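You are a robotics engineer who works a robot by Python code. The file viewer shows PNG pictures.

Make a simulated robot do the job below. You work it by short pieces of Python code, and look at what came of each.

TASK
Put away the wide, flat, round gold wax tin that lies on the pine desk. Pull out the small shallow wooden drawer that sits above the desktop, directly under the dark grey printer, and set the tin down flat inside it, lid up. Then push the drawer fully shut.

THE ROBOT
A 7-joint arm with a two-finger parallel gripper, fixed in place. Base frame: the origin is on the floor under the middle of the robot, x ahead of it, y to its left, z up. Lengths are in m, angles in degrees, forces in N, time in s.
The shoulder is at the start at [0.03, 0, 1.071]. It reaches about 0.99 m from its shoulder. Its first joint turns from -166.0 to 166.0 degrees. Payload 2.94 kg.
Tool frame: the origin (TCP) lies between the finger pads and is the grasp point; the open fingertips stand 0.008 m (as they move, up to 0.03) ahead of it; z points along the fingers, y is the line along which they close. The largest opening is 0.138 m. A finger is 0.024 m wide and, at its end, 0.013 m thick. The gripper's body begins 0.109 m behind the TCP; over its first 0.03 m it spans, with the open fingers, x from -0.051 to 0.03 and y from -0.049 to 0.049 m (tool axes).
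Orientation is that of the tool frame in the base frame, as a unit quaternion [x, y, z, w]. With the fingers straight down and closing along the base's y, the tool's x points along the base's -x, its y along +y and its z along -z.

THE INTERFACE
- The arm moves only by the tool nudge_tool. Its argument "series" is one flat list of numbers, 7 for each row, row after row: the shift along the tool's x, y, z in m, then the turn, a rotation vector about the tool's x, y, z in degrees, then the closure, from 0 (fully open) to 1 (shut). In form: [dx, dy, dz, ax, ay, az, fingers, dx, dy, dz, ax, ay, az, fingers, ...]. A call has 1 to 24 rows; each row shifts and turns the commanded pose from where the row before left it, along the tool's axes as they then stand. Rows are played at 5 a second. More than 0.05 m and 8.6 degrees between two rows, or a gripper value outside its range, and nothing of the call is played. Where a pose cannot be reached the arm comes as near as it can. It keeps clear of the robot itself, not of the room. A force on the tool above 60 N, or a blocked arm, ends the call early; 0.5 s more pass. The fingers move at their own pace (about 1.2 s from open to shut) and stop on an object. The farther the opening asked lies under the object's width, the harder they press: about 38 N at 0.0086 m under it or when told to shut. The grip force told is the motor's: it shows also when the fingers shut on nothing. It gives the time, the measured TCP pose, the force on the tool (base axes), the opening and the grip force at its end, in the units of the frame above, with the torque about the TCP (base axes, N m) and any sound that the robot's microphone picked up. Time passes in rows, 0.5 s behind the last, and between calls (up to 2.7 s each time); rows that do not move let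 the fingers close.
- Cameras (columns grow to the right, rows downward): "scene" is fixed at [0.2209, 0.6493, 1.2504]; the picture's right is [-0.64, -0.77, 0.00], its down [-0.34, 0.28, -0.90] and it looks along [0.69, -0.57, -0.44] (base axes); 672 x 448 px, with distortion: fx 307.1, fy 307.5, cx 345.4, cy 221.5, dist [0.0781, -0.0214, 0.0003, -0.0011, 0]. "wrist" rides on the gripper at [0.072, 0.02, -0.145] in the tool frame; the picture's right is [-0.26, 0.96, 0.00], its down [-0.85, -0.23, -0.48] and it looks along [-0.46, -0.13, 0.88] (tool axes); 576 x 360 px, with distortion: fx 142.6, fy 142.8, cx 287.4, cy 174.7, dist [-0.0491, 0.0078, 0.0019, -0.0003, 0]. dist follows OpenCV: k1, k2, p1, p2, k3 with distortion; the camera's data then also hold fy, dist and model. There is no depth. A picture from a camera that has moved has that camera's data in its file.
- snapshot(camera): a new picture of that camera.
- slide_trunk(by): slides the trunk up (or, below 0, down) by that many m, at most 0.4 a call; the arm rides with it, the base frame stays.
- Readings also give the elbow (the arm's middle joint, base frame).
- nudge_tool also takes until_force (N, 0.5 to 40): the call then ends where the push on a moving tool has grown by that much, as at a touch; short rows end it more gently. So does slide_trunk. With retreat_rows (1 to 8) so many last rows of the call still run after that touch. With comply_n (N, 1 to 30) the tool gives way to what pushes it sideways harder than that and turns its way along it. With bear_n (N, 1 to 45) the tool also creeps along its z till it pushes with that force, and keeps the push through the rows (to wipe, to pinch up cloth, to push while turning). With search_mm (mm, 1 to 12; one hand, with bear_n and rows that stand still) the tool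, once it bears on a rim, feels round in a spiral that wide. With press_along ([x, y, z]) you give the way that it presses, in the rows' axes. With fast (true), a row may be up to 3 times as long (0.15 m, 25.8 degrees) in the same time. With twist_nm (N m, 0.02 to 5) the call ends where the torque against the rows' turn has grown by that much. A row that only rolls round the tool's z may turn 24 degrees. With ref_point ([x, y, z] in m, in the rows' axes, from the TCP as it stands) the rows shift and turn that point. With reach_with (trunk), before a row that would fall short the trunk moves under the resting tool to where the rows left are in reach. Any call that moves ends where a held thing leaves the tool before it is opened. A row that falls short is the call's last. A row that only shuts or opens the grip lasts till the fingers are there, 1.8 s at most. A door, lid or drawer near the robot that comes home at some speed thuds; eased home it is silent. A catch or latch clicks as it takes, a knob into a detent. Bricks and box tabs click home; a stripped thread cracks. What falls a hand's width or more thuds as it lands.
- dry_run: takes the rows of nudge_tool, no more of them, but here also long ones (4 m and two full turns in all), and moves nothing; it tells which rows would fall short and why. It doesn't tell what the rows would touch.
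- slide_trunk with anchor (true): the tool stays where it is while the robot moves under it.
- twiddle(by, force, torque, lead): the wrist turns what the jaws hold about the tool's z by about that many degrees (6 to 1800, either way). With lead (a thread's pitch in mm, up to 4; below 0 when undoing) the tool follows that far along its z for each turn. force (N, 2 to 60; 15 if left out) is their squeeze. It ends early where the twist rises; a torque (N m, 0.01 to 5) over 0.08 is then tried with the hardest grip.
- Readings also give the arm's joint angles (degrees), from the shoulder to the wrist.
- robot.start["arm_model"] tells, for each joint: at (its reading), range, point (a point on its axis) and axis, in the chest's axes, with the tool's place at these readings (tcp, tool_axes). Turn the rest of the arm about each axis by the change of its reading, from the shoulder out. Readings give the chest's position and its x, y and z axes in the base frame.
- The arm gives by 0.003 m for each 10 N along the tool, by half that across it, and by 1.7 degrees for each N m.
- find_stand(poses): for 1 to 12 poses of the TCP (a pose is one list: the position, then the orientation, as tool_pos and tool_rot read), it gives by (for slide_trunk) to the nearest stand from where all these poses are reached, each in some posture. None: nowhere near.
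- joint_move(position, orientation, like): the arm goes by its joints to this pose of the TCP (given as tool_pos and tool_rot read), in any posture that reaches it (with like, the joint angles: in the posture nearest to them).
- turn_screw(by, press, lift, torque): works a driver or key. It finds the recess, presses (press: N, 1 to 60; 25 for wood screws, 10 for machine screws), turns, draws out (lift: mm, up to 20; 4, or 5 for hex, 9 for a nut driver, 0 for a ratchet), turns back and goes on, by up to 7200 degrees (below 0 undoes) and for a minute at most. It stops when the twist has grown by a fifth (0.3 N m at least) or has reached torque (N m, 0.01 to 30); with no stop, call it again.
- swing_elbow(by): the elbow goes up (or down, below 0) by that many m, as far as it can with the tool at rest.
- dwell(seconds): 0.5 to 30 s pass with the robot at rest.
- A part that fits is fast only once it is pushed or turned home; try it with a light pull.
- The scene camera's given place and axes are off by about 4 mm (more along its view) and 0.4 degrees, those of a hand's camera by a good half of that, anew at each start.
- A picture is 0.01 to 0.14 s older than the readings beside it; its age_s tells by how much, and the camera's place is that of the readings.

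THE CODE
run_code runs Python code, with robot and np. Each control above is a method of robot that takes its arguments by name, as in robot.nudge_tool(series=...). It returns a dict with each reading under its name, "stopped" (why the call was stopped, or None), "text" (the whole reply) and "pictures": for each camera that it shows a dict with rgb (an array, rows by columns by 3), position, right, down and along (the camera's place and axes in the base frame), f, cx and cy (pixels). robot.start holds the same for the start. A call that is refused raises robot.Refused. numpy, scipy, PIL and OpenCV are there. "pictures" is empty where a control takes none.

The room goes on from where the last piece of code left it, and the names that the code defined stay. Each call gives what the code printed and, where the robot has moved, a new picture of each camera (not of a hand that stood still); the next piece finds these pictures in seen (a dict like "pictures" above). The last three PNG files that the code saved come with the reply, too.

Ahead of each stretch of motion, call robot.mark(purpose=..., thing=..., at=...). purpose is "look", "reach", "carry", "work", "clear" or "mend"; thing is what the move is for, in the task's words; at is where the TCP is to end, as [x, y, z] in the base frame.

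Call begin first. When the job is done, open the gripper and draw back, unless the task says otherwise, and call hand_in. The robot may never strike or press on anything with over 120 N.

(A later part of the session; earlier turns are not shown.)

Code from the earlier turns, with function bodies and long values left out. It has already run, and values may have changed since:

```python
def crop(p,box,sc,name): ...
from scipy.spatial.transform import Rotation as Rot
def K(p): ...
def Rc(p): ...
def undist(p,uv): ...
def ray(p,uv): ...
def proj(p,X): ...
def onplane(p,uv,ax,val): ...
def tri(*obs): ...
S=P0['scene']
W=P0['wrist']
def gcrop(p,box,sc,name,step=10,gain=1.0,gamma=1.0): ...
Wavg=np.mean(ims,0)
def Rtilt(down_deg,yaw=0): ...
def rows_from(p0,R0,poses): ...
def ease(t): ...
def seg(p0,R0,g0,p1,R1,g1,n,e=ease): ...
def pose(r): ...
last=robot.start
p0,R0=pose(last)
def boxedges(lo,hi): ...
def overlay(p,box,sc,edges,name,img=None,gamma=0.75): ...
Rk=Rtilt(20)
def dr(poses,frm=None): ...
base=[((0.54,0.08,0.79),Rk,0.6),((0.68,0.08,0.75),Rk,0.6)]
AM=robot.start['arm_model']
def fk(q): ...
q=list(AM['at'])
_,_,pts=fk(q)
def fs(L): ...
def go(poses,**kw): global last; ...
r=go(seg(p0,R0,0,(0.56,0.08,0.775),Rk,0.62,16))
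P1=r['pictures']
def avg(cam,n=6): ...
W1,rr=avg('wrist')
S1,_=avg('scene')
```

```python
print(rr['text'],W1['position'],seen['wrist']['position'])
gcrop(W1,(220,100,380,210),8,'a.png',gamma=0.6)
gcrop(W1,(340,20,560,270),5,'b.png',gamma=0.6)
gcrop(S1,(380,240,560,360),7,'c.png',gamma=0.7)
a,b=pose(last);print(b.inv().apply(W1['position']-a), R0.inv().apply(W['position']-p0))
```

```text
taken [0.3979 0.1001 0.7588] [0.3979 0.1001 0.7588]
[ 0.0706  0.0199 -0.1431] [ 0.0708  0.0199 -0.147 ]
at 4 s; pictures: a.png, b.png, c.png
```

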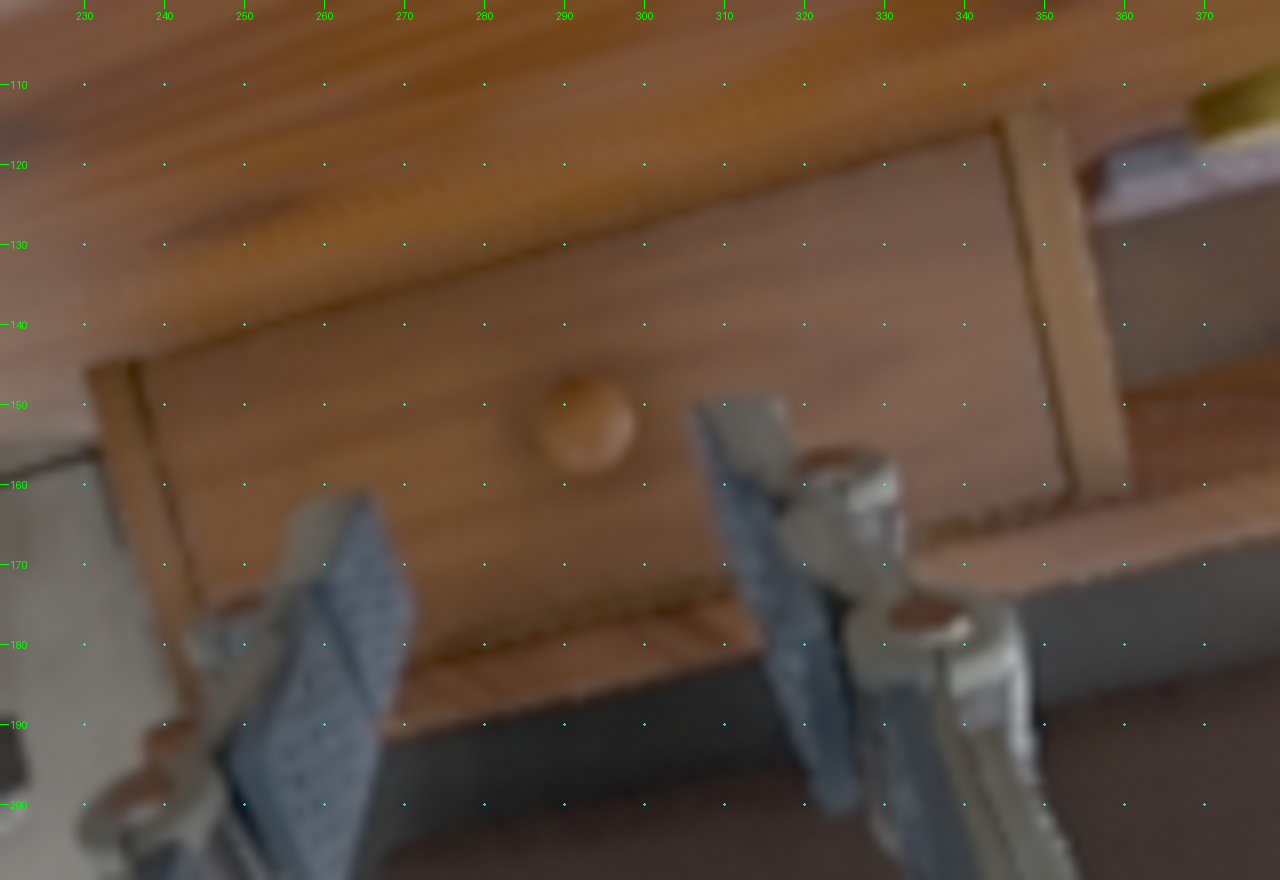

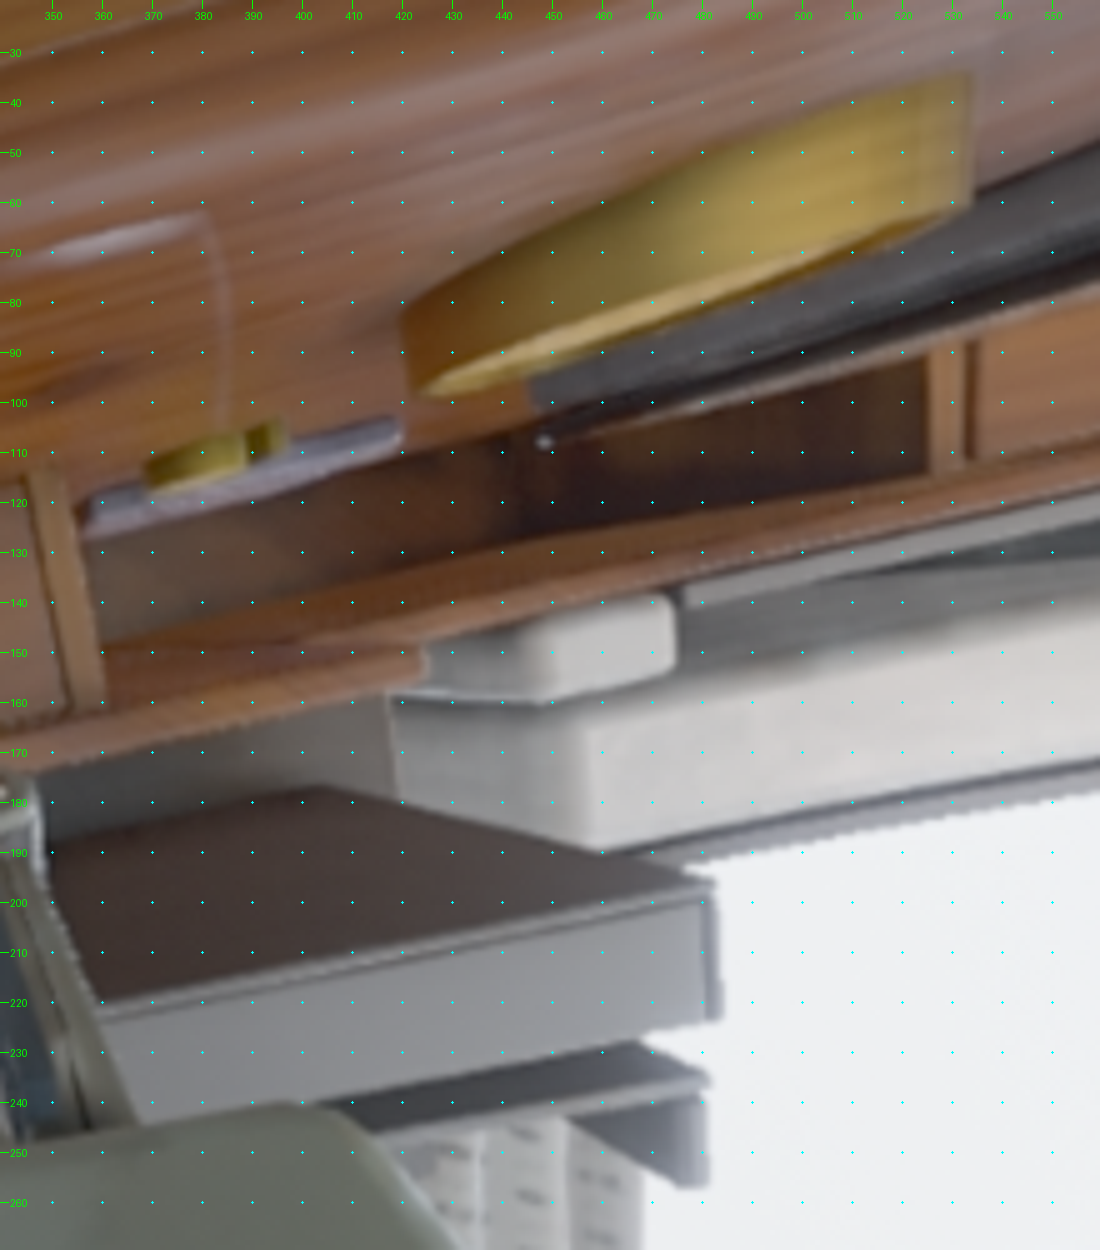

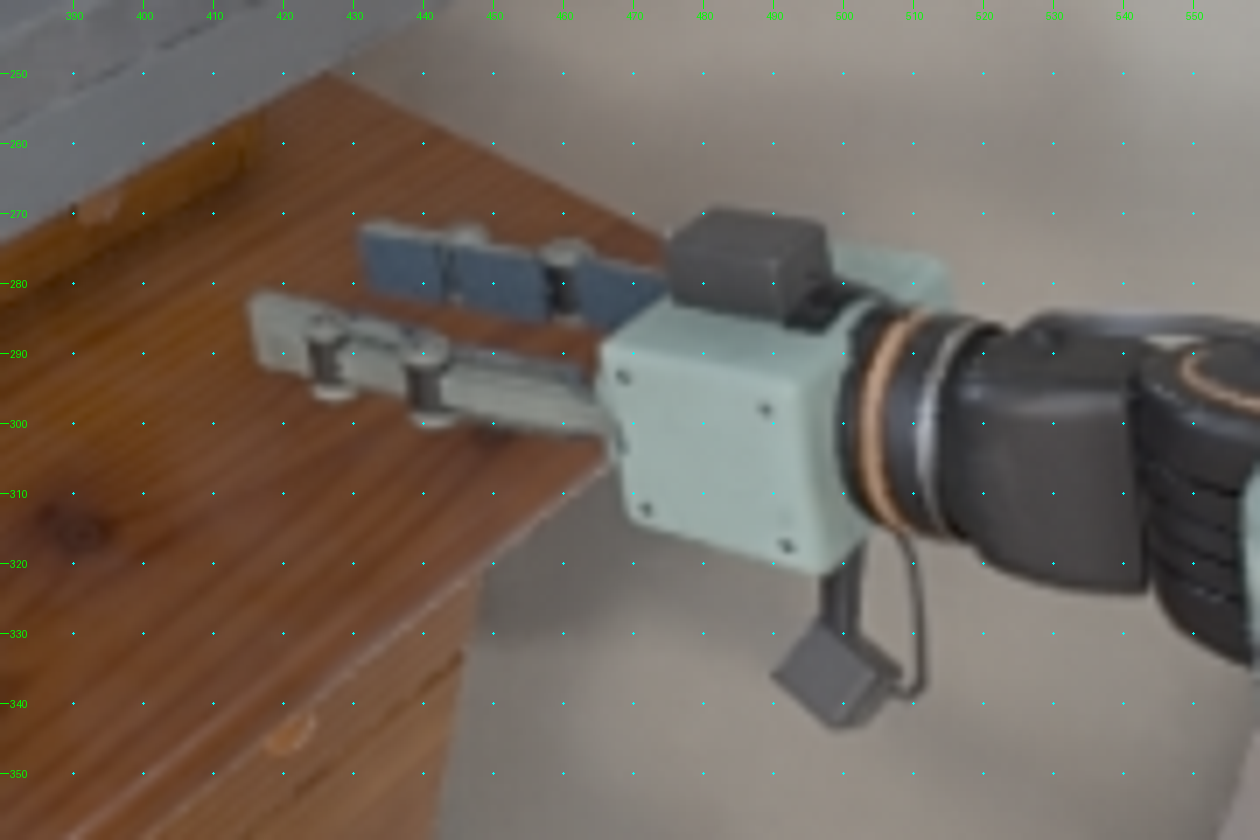

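```python
camT=R0.inv().apply(W['position']-p0); camR=R0.inv()*Rot.from_matrix(Rc(W))
def tcp_from(p):
    R=Rot.from_matrix(Rc(p))*camR.inv(); return np.array(p['position'])-R.apply(camT),R
def now(): return tcp_from(robot.snapshot(camera='wrist')['pictures']['wrist'])
a,b=now();print(a,b.as_matrix())
print('knob',tri((S,(393.7,268.2)),(W1,(292.8,152.6))))
print('tray FL bottom',tri((S,(357,286.7)),(W1,(482,196))))
print('tray FL top',tri((S,(357,269.3)),(W1,(483,223))))
print('tray2 FL bottom',tri((S,(352.3,259.5)),(W1,(481,235))))
print('tray2 FL top',tri((S,(353.5,241.5)),(W1,(480,257))))
print('tray BL',tri((S,(313.5,256)),(W1,(404,177))))
print('shelf corner top',tri((S,(318.5,283.5)),(W1,(424,155))))
print('post bottom L',tri((S,(353,298.5)),(W1,(351.5,112))), tri((S,(356.8,297)),(W1,(344.7,113.8))))
print('post bottom R',tri((S,(417,264)),(W1,(230.5,145.7))))
for xx in (0.71,0.715):
  for n,uv in dict(BL=(344,115),BR=(236.5,145),TL=(353,161),Tm=(290,177.5),Bm=(290,130.5),shelfb=(290,179.5),shelft=(290,186.5)).items():
    print(n,onplane(W1,uv,0,xx))
for uv in [(286.8,152.6),(298.8,152.6),(292.8,146.7),(292.8,158.6)]: print(onplane(W1,uv,0,0.695))
for n,o in dict(Ltip_top=((417,281),(313,171)),Rtip_top=((431,272.5),(271,176)),Rtip_bot=((432,281),(265,161)),Ltip_bot=((417,291.5),(316.5,149.5))).items():
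    X,e=tri((S1,o[0]),(W1,o[1]));print(n,X,e,b.inv().apply(X-a))
E=[(a+b.apply(u),a+b.apply(v)) for u,v in boxedges((-0.03,-0.049,-0.16),(0.03,0.049,-0.109))+boxedges((-0.051,-0.02,-0.145),(-0.03,0.02,-0.115))+boxedges((-0.012,0.0266,0),(0.012,0.039,0.028))+boxedges((-0.012,-0.039,0),(0.012,-0.0266,0.028))]
E+=[(W1['position']+Rc(W1)@u,W1['position']+Rc(W1)@v) for u,v in boxedges((-0.012,-0.012,-0.023),(0.012,0.012,0))]
overlay(S1,(380,240,560,360),7,E,'a.png')
overlay(W1,(200,120,400,290),6,E[24:48],'b.png')
```

```text
[0.5604 0.0807 0.7741] [[-0.3476 -0.0031  0.9376]
 [-0.0048  1.      0.0015]
 [-0.9376 -0.004  -0.3476]]
knob (array([0.6864, 0.0864, 0.7537]), [0.001, 0.001])
tray FL bottom (array([0.5849, 0.3168, 0.8663]), [0.0013, 0.0013])
tray FL top (array([0.5862, 0.3168, 0.9058]), [0.0003, 0.0003])
tray2 FL bottom (array([0.5932, 0.3224, 0.9282]), [0.0014, 0.0014])
tray2 FL top (array([0.5943, 0.3198, 0.9648]), [0.0001, 0.0001])
tray BL (array([0.7327, 0.3195, 0.8668]), [0.0017, 0.0017])
shelf corner top (array([0.6924, 0.3365, 0.8197]), [0.0007, 0.0007])
post bottom L (array([0.7068, 0.2197, 0.7037]), [0.0002, 0.0002]) (array([0.7063, 0.2063, 0.7031]), [0.0008, 0.0008])
post bottom R (array([ 0.7014, -0.0429,  0.7048]), [0.0014, 0.0014])
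BL [0.71   0.2052 0.7051]
BR [ 0.71   -0.0339  0.7064]
TL [0.71   0.2048 0.8021]
Tm [0.71   0.0653 0.8057]
Bm [0.71   0.0899 0.7073]
shelfb [0.71   0.0642 0.8101]
shelft [0.71   0.0604 0.8256]
BL [0.715  0.2069 0.7042]
BR [ 0.715  -0.036   0.7055]
TL [0.715  0.2064 0.8028]
Tm [0.715  0.0648 0.8065]
Bm [0.715  0.0898 0.7065]
shelfb [0.715  0.0636 0.811 ]
shelft [0.715  0.0597 0.8267]
[0.695  0.0732 0.7513]
[0.695  0.0972 0.7573]
[0.695  0.0881 0.7427]
[0.695  0.0823 0.7663]
Ltip_top [0.5864 0.113  0.7833] [0.0032, 0.0032] [-0.0178  0.0321  0.0213]
Rtip_top [0.5885 0.0546 0.7788] [0.0009, 0.0009] [-0.014  -0.0262  0.0247]
Rtip_bot [0.582  0.0542 0.7564] [0.0018, 0.0018] [ 0.0093 -0.0265  0.0264]
Ltip_bot [0.5784 0.1213 0.7585] [0.0014, 0.0014] [0.0082 0.0406 0.0223]
at 4 s; pictures: a.png, b.png
```

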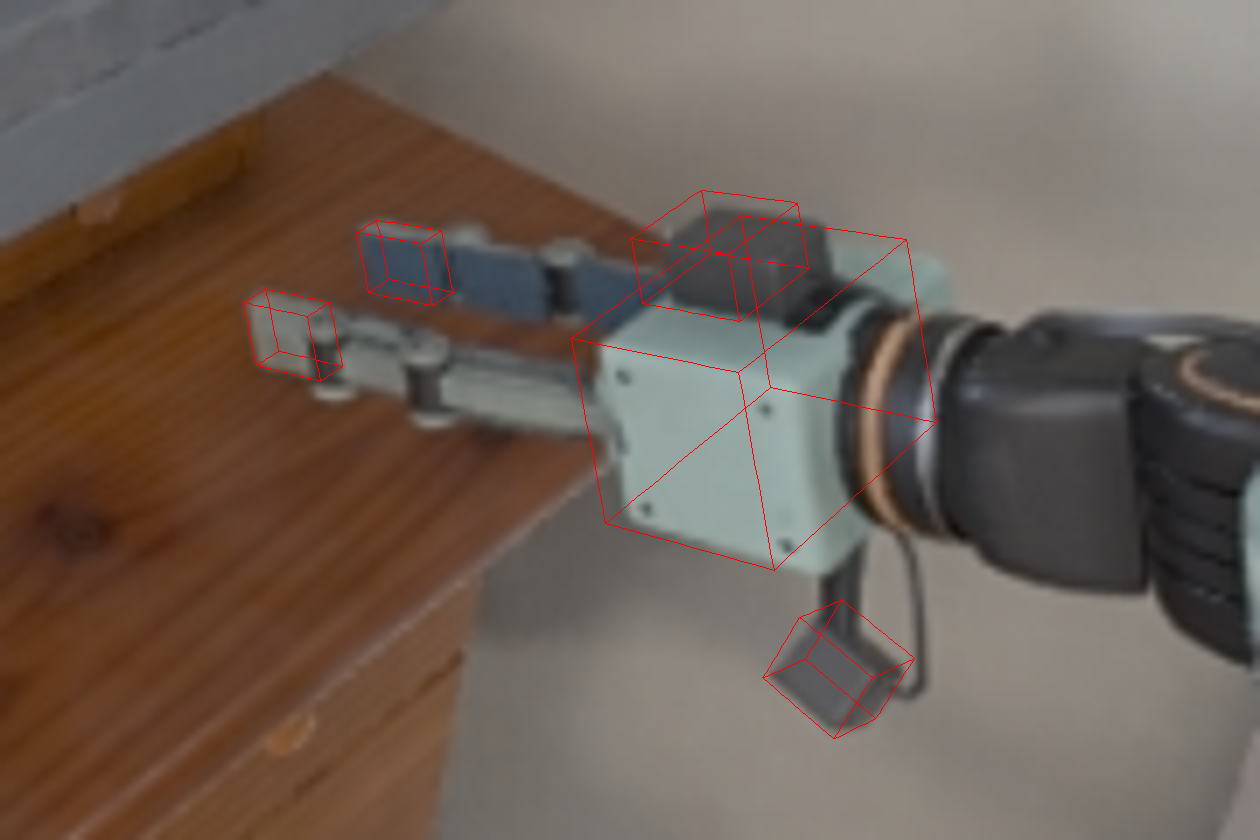

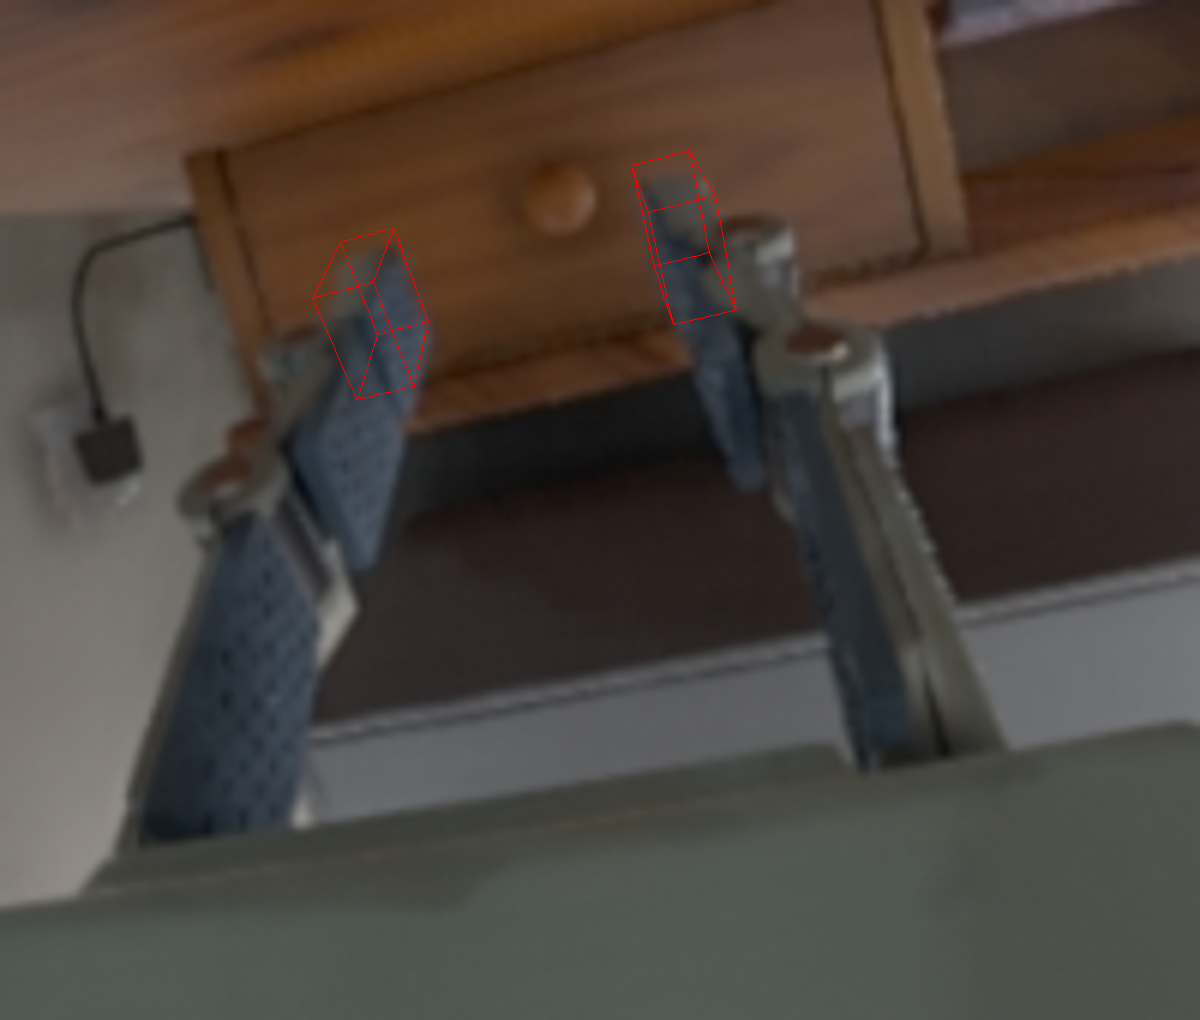

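```python
cmd=[np.array((0.56,0.08,0.775)),Rk,0.62]
def go(poses,**kw):
    global last,cmd
    r=robot.nudge_tool(series=rows_from(cmd[0],cmd[1],poses),**kw); last=r; print(r['text'])
    cmd=[np.array(poses[-1][0],float),poses[-1][1],poses[-1][2]]
    if r['stopped'] or 'comply_n' in kw:
        a,b=now(); cmd[0]=a;cmd[1]=b
    return r
r=go(seg(*cmd,(0.642,0.0855,0.762),Rk,0.66,6))
W2,_=avg('wrist');S2,_=avg('scene');print(tcp_from(W2)[0])
gcrop(W2,(230,110,370,210),8,'a.png',gamma=0.6)
gcrop(S2,(350,230,500,330),8,'b.png',gamma=0.7)
```

```text
time_s: 5.4
tool_pos: [0.6407, 0.0856, 0.7608]
tool_rot: [-0.001, 0.82, -0.001, 0.572]
ft_force: [0.4, -0.4, -0.3]
torque: [-0.03, 0.0, -0.02]
finger_gap: 0.0472
grasp_force: 0.0
joint angles: [-73.3, 102.6, -61.7, 118.1, 13.8, -49.1, 83.5]
elbow: [0.1582, 0.3251, 0.9761]
joints allow a turn about the tool's z of: [260.0, -30.0]
trunk travel left (down, up): [-0.291, 0.163]
chest position: [0.0001, -0.0009, 1.0707]
chest axes: [[1.0, 0.0, 0.0], [0.0, 1.0, 0.0], [0.0, 0.0, 1.0]]
[0.6418 0.0849 0.7581]
at 5 s; pictures: scene, wrist, a.png, b.png
```

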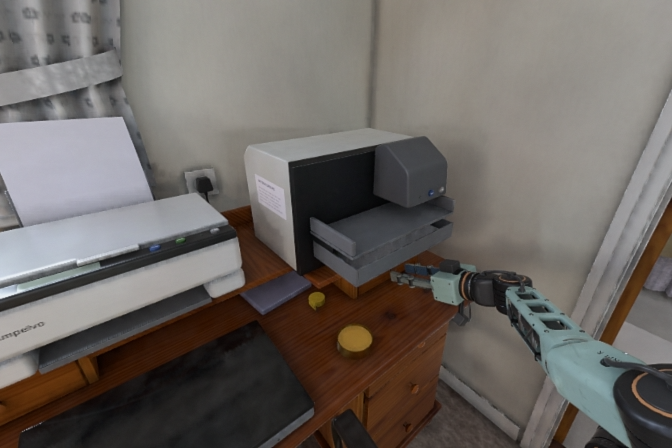

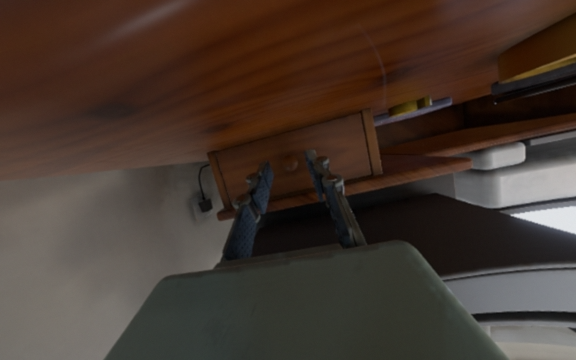

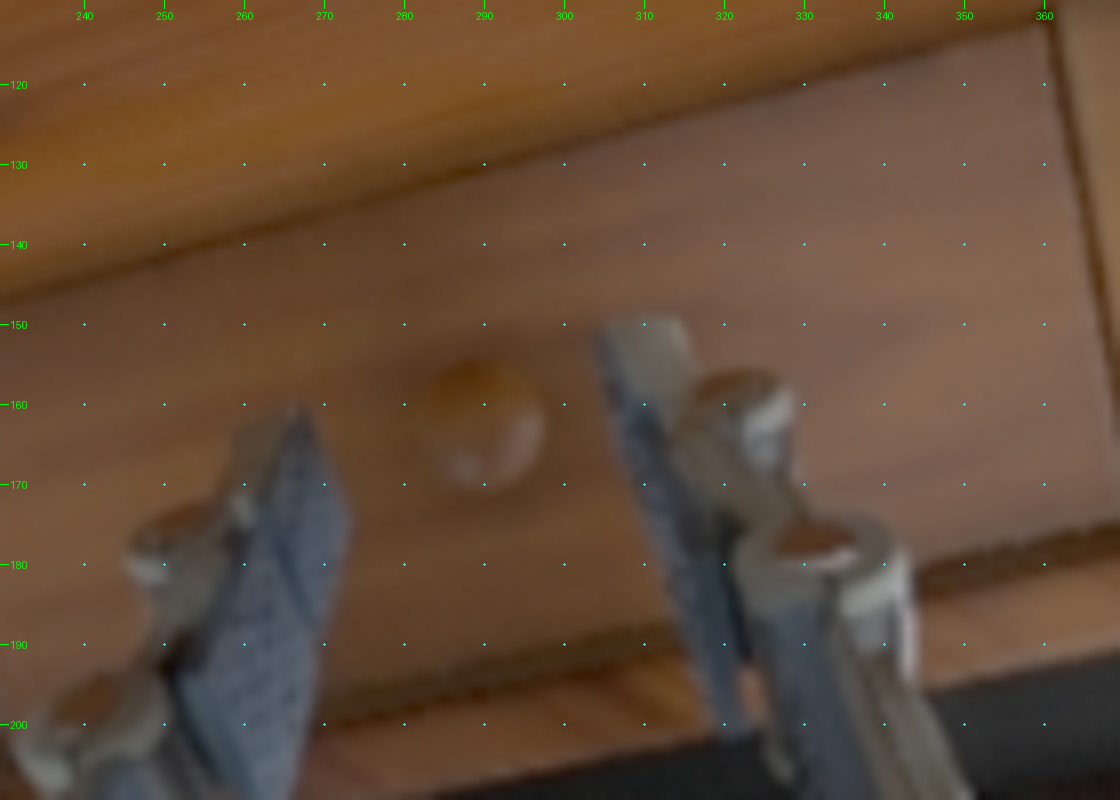

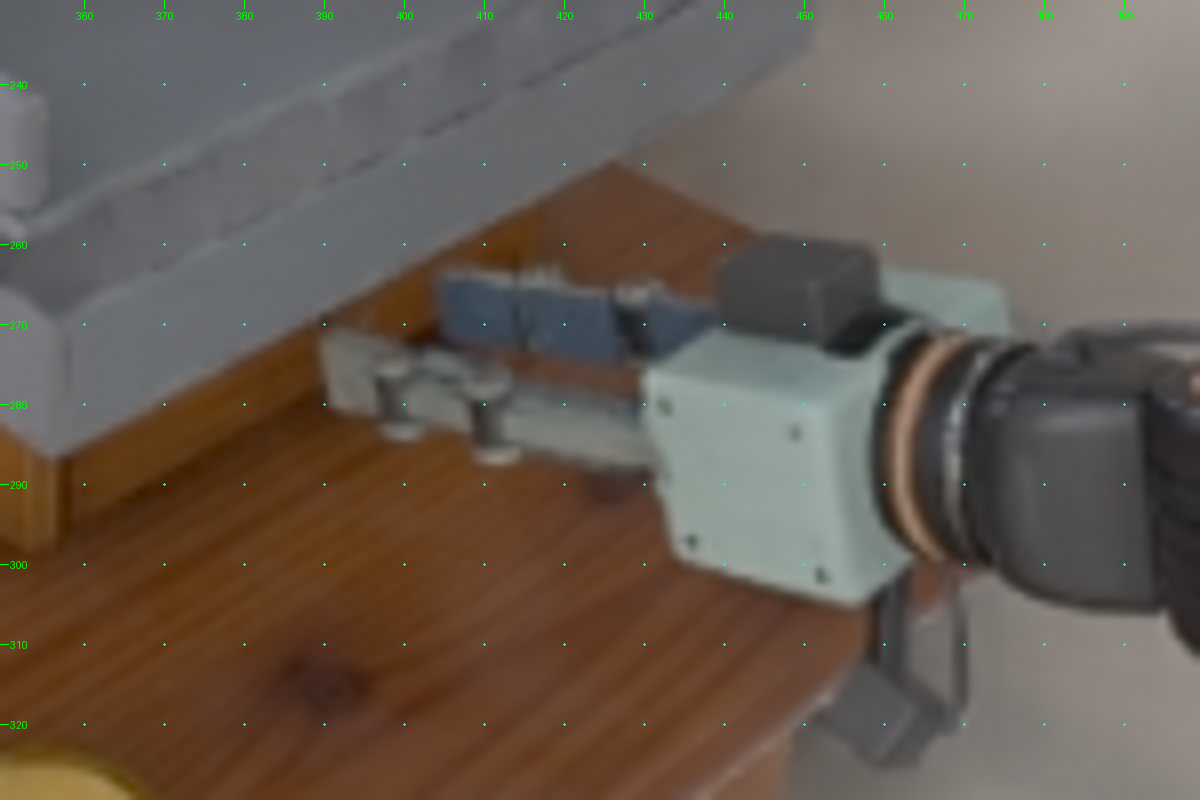

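```python
print('knob',tri((S,(393.7,268.2)),(W2,(289.4,162.8))), tri((W1,(292.8,152.6)),(W2,(289.4,162.8))),onplane(W2,(289.4,162.8),0,0.686))
print('BL',tri((W1,(344.3,114.5)),(W2,(360.5,112))))
a,b=tcp_from(W2);print(a,b.as_matrix(), tcp_from(seen['wrist'])[0], now()[0])
gcrop(W2,(195,95,395,235),6,'a.png',gamma=0.6)
```

```text
knob (array([0.6872, 0.0857, 0.7524]), [0.0005, 0.0005]) (array([0.7043, 0.0843, 0.7538]), [0.0006, 0.0006]) [0.686  0.0855 0.7526]
BL (array([0.7057, 0.2045, 0.7053]), [0.0003, 0.0003])
[0.6418 0.0849 0.7581] [[-0.3474 -0.0005  0.9377]
 [-0.0035  1.     -0.0008]
 [-0.9377 -0.0036 -0.3474]] [0.6418 0.0849 0.7581] [0.6418 0.0849 0.7581]
at 5 s; pictures: a.png
```

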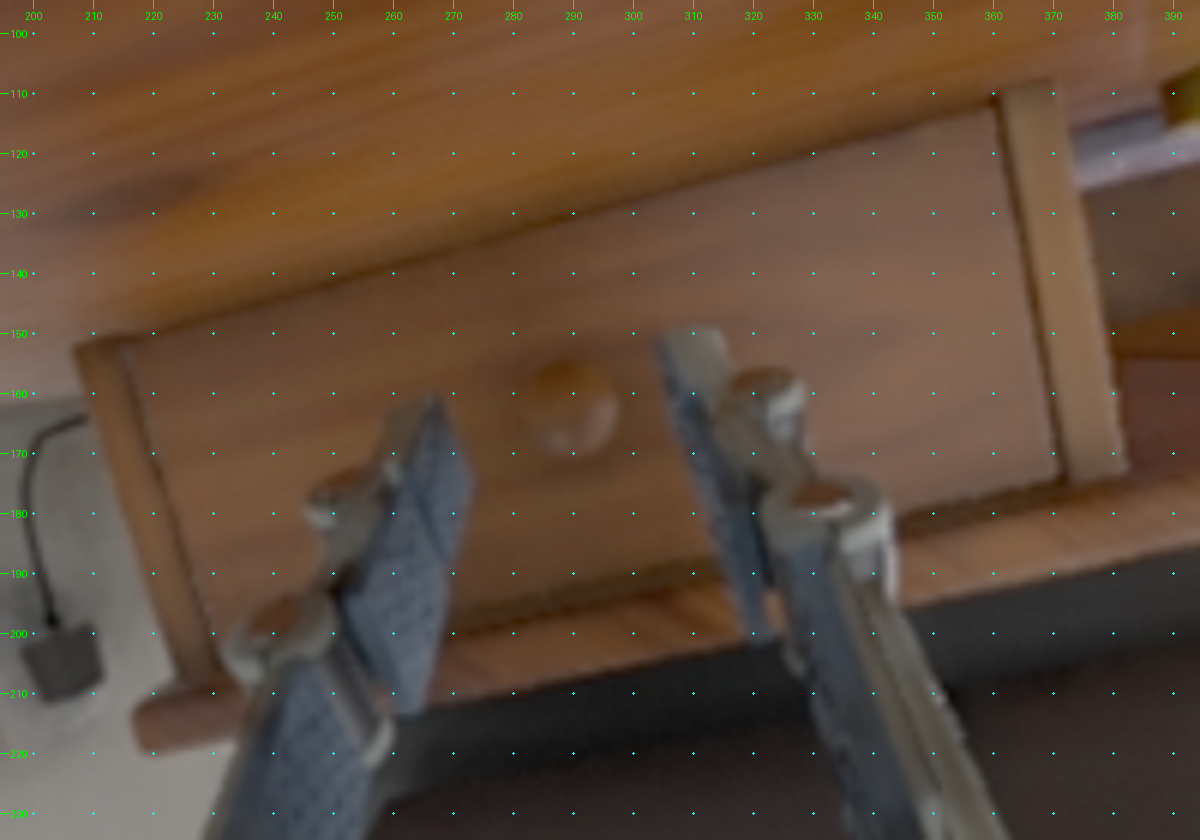

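```python
tgt=cmd[0]+np.array([0.028,0.0004,-0.001])
r=go(seg(*cmd,tgt,Rk,0.66,3),until_force=6)
if not r['stopped']:
    r=go([(cmd[0],cmd[1],1.0),(cmd[0],cmd[1],1.0)])
W3,_=avg('wrist');S3,_=avg('scene');print(tcp_from(W3)[0])
gcrop(W3,(230,110,370,210),8,'a.png',gamma=0.6)
```

```text
time_s: 6.9
tool_pos: [0.6683, 0.0856, 0.7603]
tool_rot: [-0.001, 0.82, -0.001, 0.572]
ft_force: [0.4, -0.1, -0.4]
torque: [0.0, -0.02, -0.01]
finger_gap: 0.0472
grasp_force: 0.2
joint angles: [-69.9, 102.8, -63.6, 113.2, 12.1, -47.2, 83.6]
elbow: [0.177, 0.3172, 0.9763]
joints allow a turn about the tool's z of: [260.0, -30.0]
trunk travel left (down, up): [-0.291, 0.163]
chest position: [0.0008, -0.0006, 1.0703]
chest axes: [[1.0, 0.0, 0.0001], [0.0, 1.0, 0.0], [-0.0001, 0.0, 1.0]]
time_s: 8.1
tool_pos: [0.6685, 0.0859, 0.7603]
tool_rot: [-0.001, 0.82, -0.001, 0.572]
ft_force: [-0.2, -1.4, 0.2]
mean force: [-0.08, -0.2, 0.26]
torque: [0.15, 0.0, 0.3]
finger_gap: 0.0236
grasp_force: 37.7
joint angles: [-69.9, 102.7, -63.6, 113.2, 12.1, -47.1, 83.5]
elbow: [0.1789, 0.3151, 0.9768]
joints allow a turn about the tool's z of: [260.0, -30.0]
trunk travel left (down, up): [-0.291, 0.163]
chest position: [0.0009, -0.0006, 1.0703]
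chest axes: [[1.0, 0.0, 0.0], [0.0, 1.0, 0.0], [0.0, 0.0, 1.0]]
[0.6702 0.0848 0.7598]
at 8 s; pictures: scene, wrist, a.png
```

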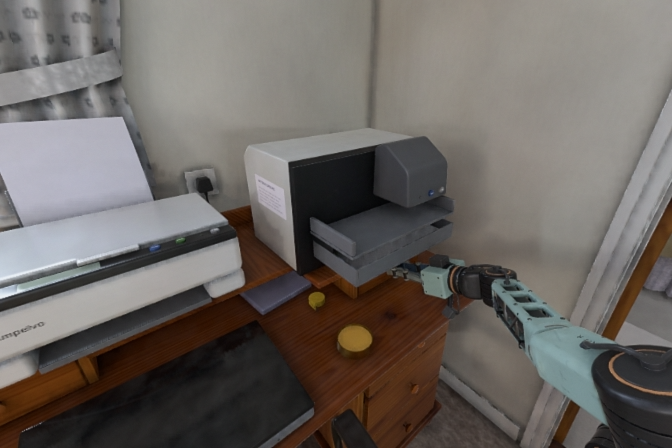

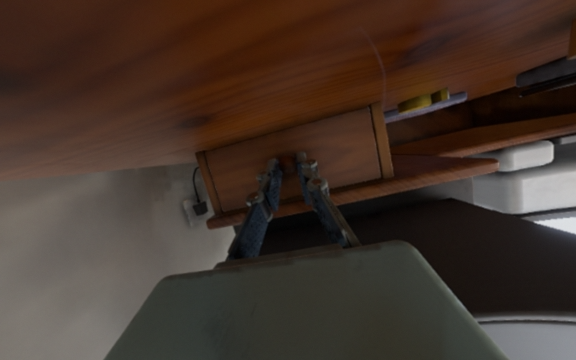

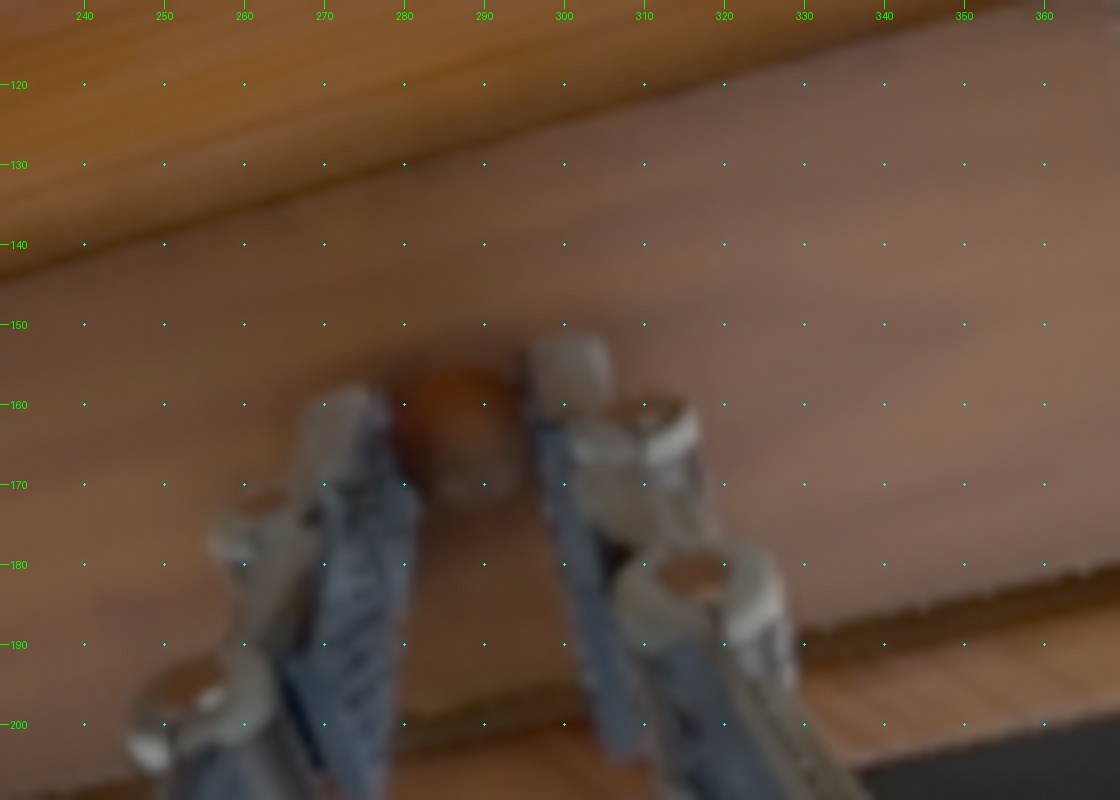

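```python
def dr(poses):
    r=robot.dry_run(series=rows_from(cmd[0],cmd[1],poses)); print(r['text']); return r
for d in (0.2,0.22,0.24,0.26):
    print(d); dr(seg(*cmd,cmd[0]+[-d,0,0],Rk,1.0,20,e=lambda t:t))
print(onplane(S,(222,213),2,0.86),onplane(S,(250,206),2,0.86),onplane(S,(232,226),2,0.82),onplane(S,(255,236),2,0.82))
```

```text
0.2
every row is in reach
0.22
every row is in reach
0.24
every row is in reach
0.26
would fall short: row 20 (row 20: joint 4 at its end (1 is at the shoulder); short by 0.014 m and 0.0 degrees; the last pose is in reach with the trunk moved by 0.05 m; with reach_with the robot looks for a place from which the rows are in reach)
[1.1157 0.3905 0.86  ] [1.1135 0.3036 0.86  ] [1.0932 0.3757 0.82  ] [0.9894 0.3502 0.82  ]
at 8 s; pictures: scene, wrist
```

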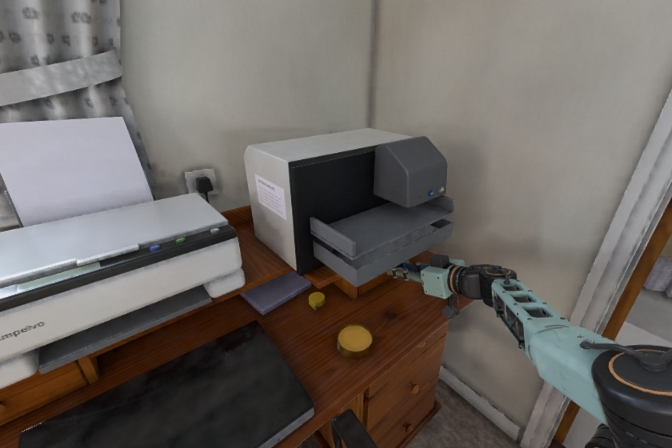

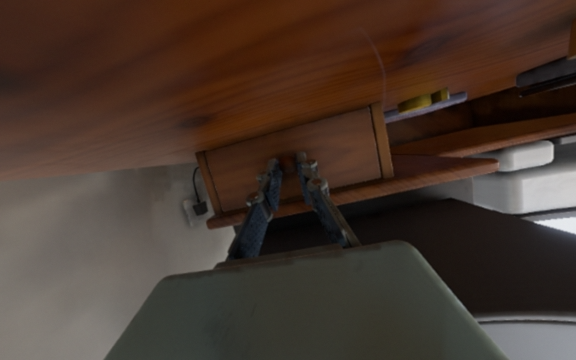

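```python
grip0=cmd[0].copy()
robot.mark(purpose='work',thing='small shallow wooden drawer (pull out)',at=[0.45,0.086,0.76])
r=go(seg(*cmd,cmd[0]+[-0.22,0,0],Rk,1.0,22,e=lambda t:t),until_force=14,comply_n=6)
W4,_=avg('wrist');S4,_=avg('scene');print(tcp_from(W4)[0])
gcrop(S4,(320,220,540,380),6,'a.png',gamma=0.7)
gcrop(W4,(230,110,370,210),8,'b.png',gamma=0.6)
```

```text
time_s: 17.4
tool_pos: [0.4489, 0.0857, 0.7601]
tool_rot: [0.0, 0.82, -0.001, 0.572]
ft_force: [0.5, -3.2, 0.1]
torque: [-0.09, -0.01, 0.04]
finger_gap: 0.0236
grasp_force: 37.4
joint angles: [-96.1, 97.8, -39.8, 144.0, 36.1, -56.1, 79.1]
elbow: [0.0149, 0.3543, 0.9955]
joints allow a turn about the tool's z of: [260.0, 0.0]
trunk travel left (down, up): [-0.291, 0.163]
chest position: [0.001, -0.0008, 1.0703]
chest axes: [[1.0, 0.0, -0.0001], [0.0, 1.0, 0.0002], [0.0001, -0.0002, 1.0]]
[0.4491 0.0858 0.7595]
at 17 s; pictures: scene, wrist, a.png, b.png
```

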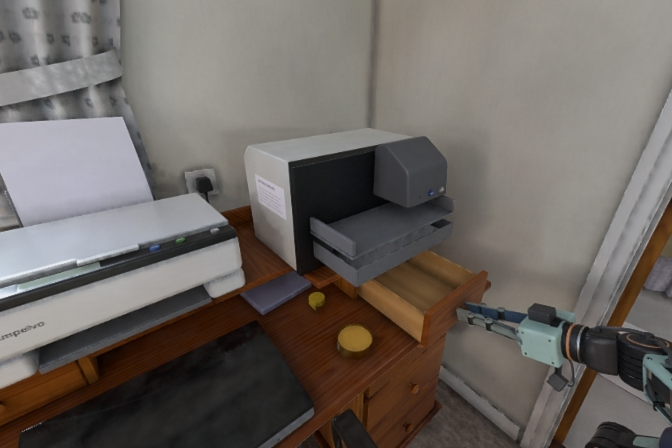

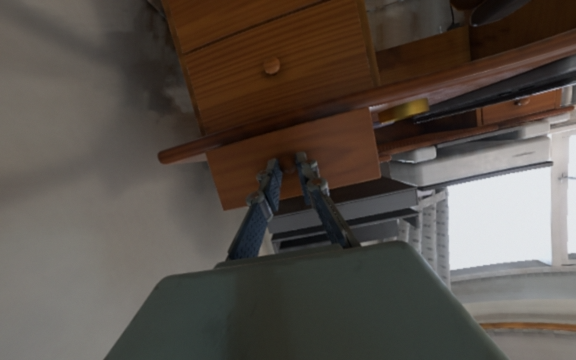

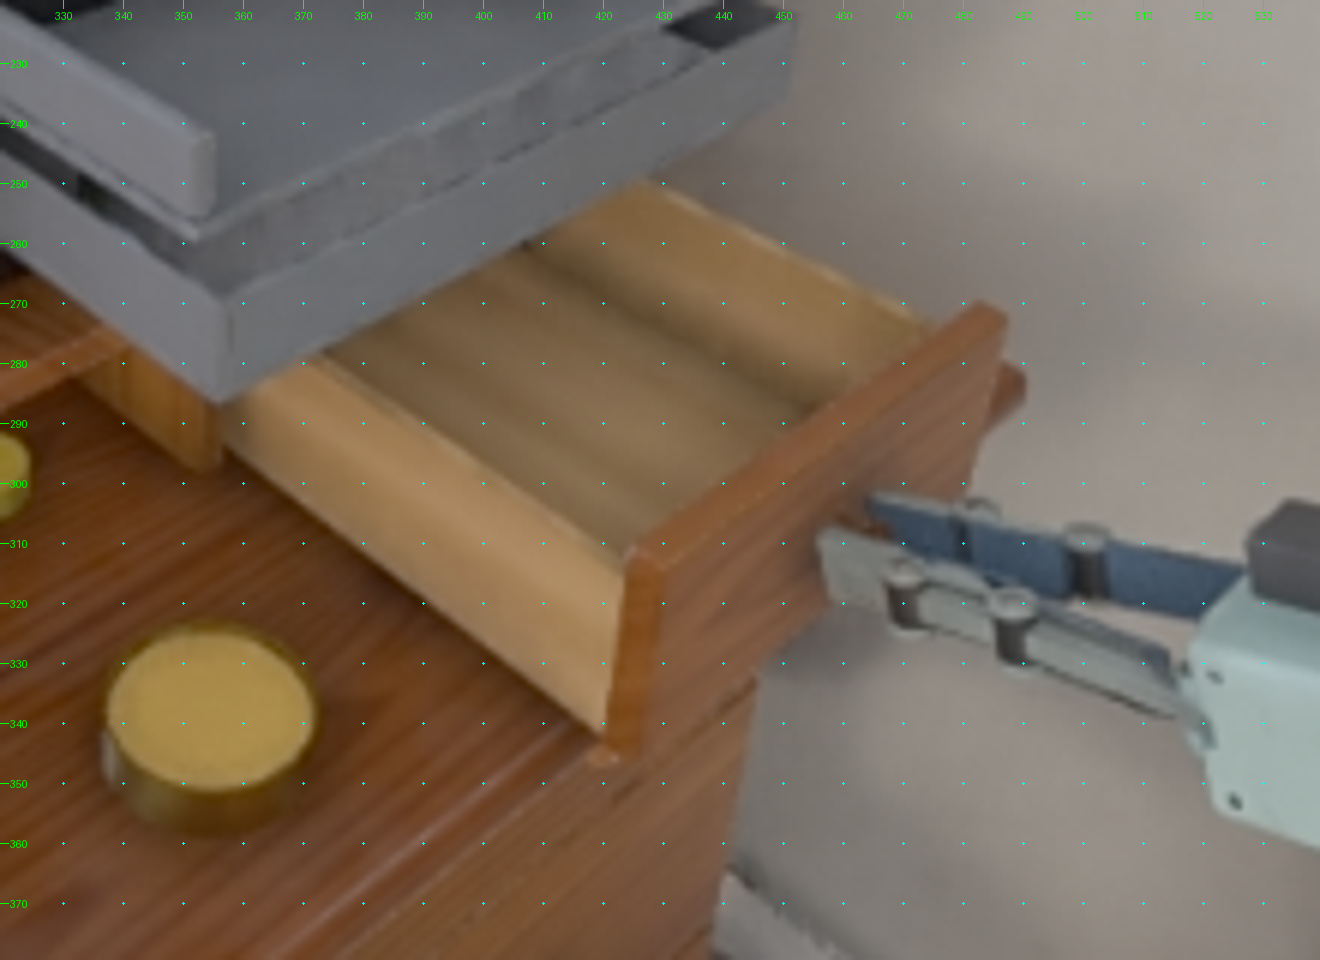

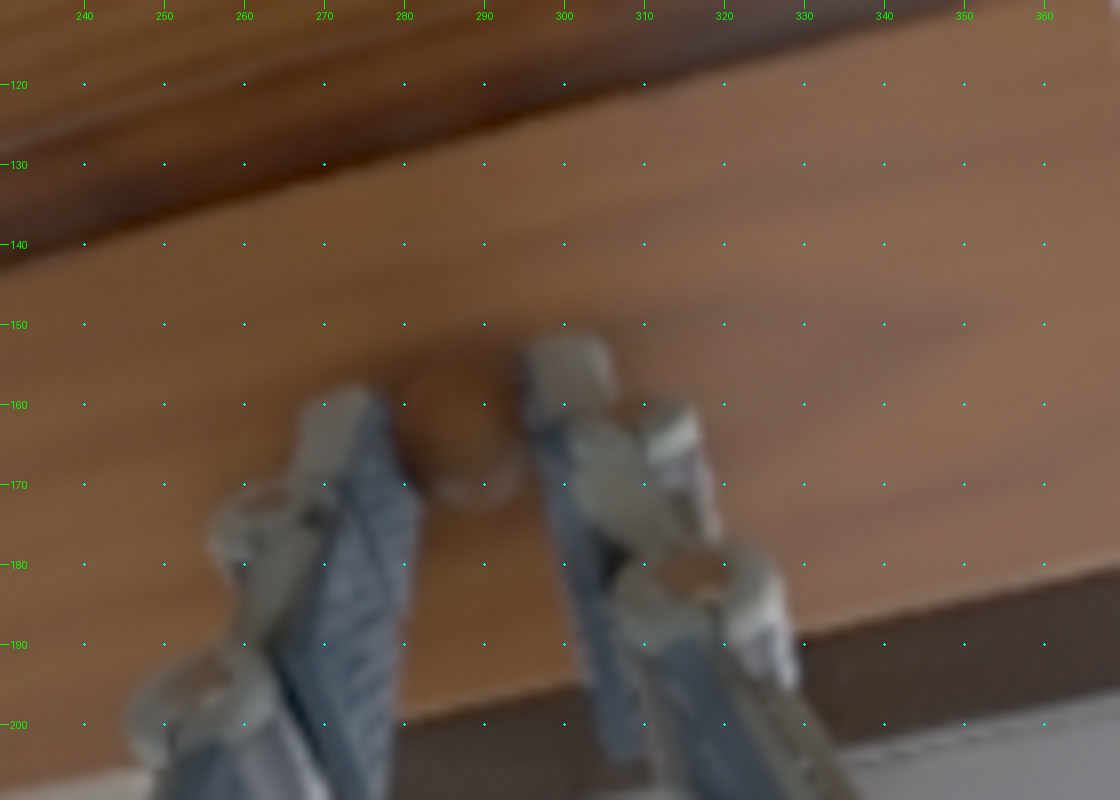

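```python
print('panel TL outer',tri((S4,(430,314.5)),(W4,(381.5,177.5))))
print('panel TR outer',tri((S4,(487.3,272)),(W4,(223,209.5))))
print('panel BL outer',tri((S4,(425.3,346.5)),(W4,(368.5,108))))
print('panel TL inner',onplane(S4,(424.3,311),2,0.802),'TR inner',onplane(S4,(482.5,269.5),2,0.802))
for uv in [(372,278.5),(423,315.5),(357,293.5),(420,342.5)]: print('left wall',onplane(S4,uv,1,0.200))
for uv in [(428,249.5),(474,274),(407,260.3),(455,287)]: print('right wall',onplane(S4,uv,1,-0.020),onplane(S4,uv,1,-0.025))
print('tray FR',tri((S4,(451,235)),(W4,(270,222))))
# tin: fit cylinder by silhouettes
def circ(c,r,z,n=48):
    t=np.linspace(0,2*np.pi,n+1);P=np.c_[c[0]+r*np.cos(t),c[1]+r*np.sin(t),np.full(n+1,z)];return list(zip(P[:-1],P[1:]))
for uv in [(420,85),(421.5,96),(534,35),(534,60)]:
    o,d=ray(W1,uv); n=np.array([-d[1],d[0]])/np.hypot(d[0],d[1]); c=np.array([0.5905,0.316]); t=(c-o[:2])@d[:2]/(d[:2]@d[:2]); print('tin tangent',n@(c-o[:2]),o[2]+t*d[2])
E=circ((0.5895,0.316),0.040,0.725)+circ((0.5895,0.316),0.040,0.702)
overlay(S4,(325,310,385,370),14,E,'a.png')
overlay(W1,(400,20,560,120),7,E,'b.png')
overlay(W,(270,195,330,245),14,E,'c.png',Wavg)
```

```text
panel TL outer (array([0.4846, 0.2052, 0.8018]), [0.0013, 0.0013])
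panel TR outer (array([ 0.4872, -0.031 ,  0.7984]), [0.0018, 0.0018])
panel BL outer (array([0.4859, 0.204 , 0.7094]), [0.0001, 0.0001])
panel TL inner [0.4972 0.2079 0.802 ] TR inner [ 0.4981 -0.024   0.802 ]
left wall [0.6589 0.2    0.7869]
left wall [0.5038 0.2    0.7805]
left wall [0.7129 0.2    0.7065]
left wall [0.5024 0.2    0.7042]
right wall [ 0.6553 -0.02    0.7871] [ 0.6586 -0.025   0.7836]
right wall [ 0.5142 -0.02    0.7812] [ 0.5164 -0.025   0.7777]
right wall [ 0.7246 -0.02    0.715 ] [ 0.7283 -0.025   0.711 ]
right wall [ 0.5567 -0.02    0.7142] [ 0.5592 -0.025   0.7102]
tray FR (array([0.579 , 0.0042, 0.8757]), [0.0009, 0.0009])
tin tangent 0.041781039562386144 0.7067748218591695
tin tangent 0.041967624286969776 0.7217929298822429
tin tangent -0.03679467625452798 0.7042597526877791
tin tangent -0.03731160496324056 0.7258322217209697
at 17 s; pictures: a.png, b.png, c.png
```

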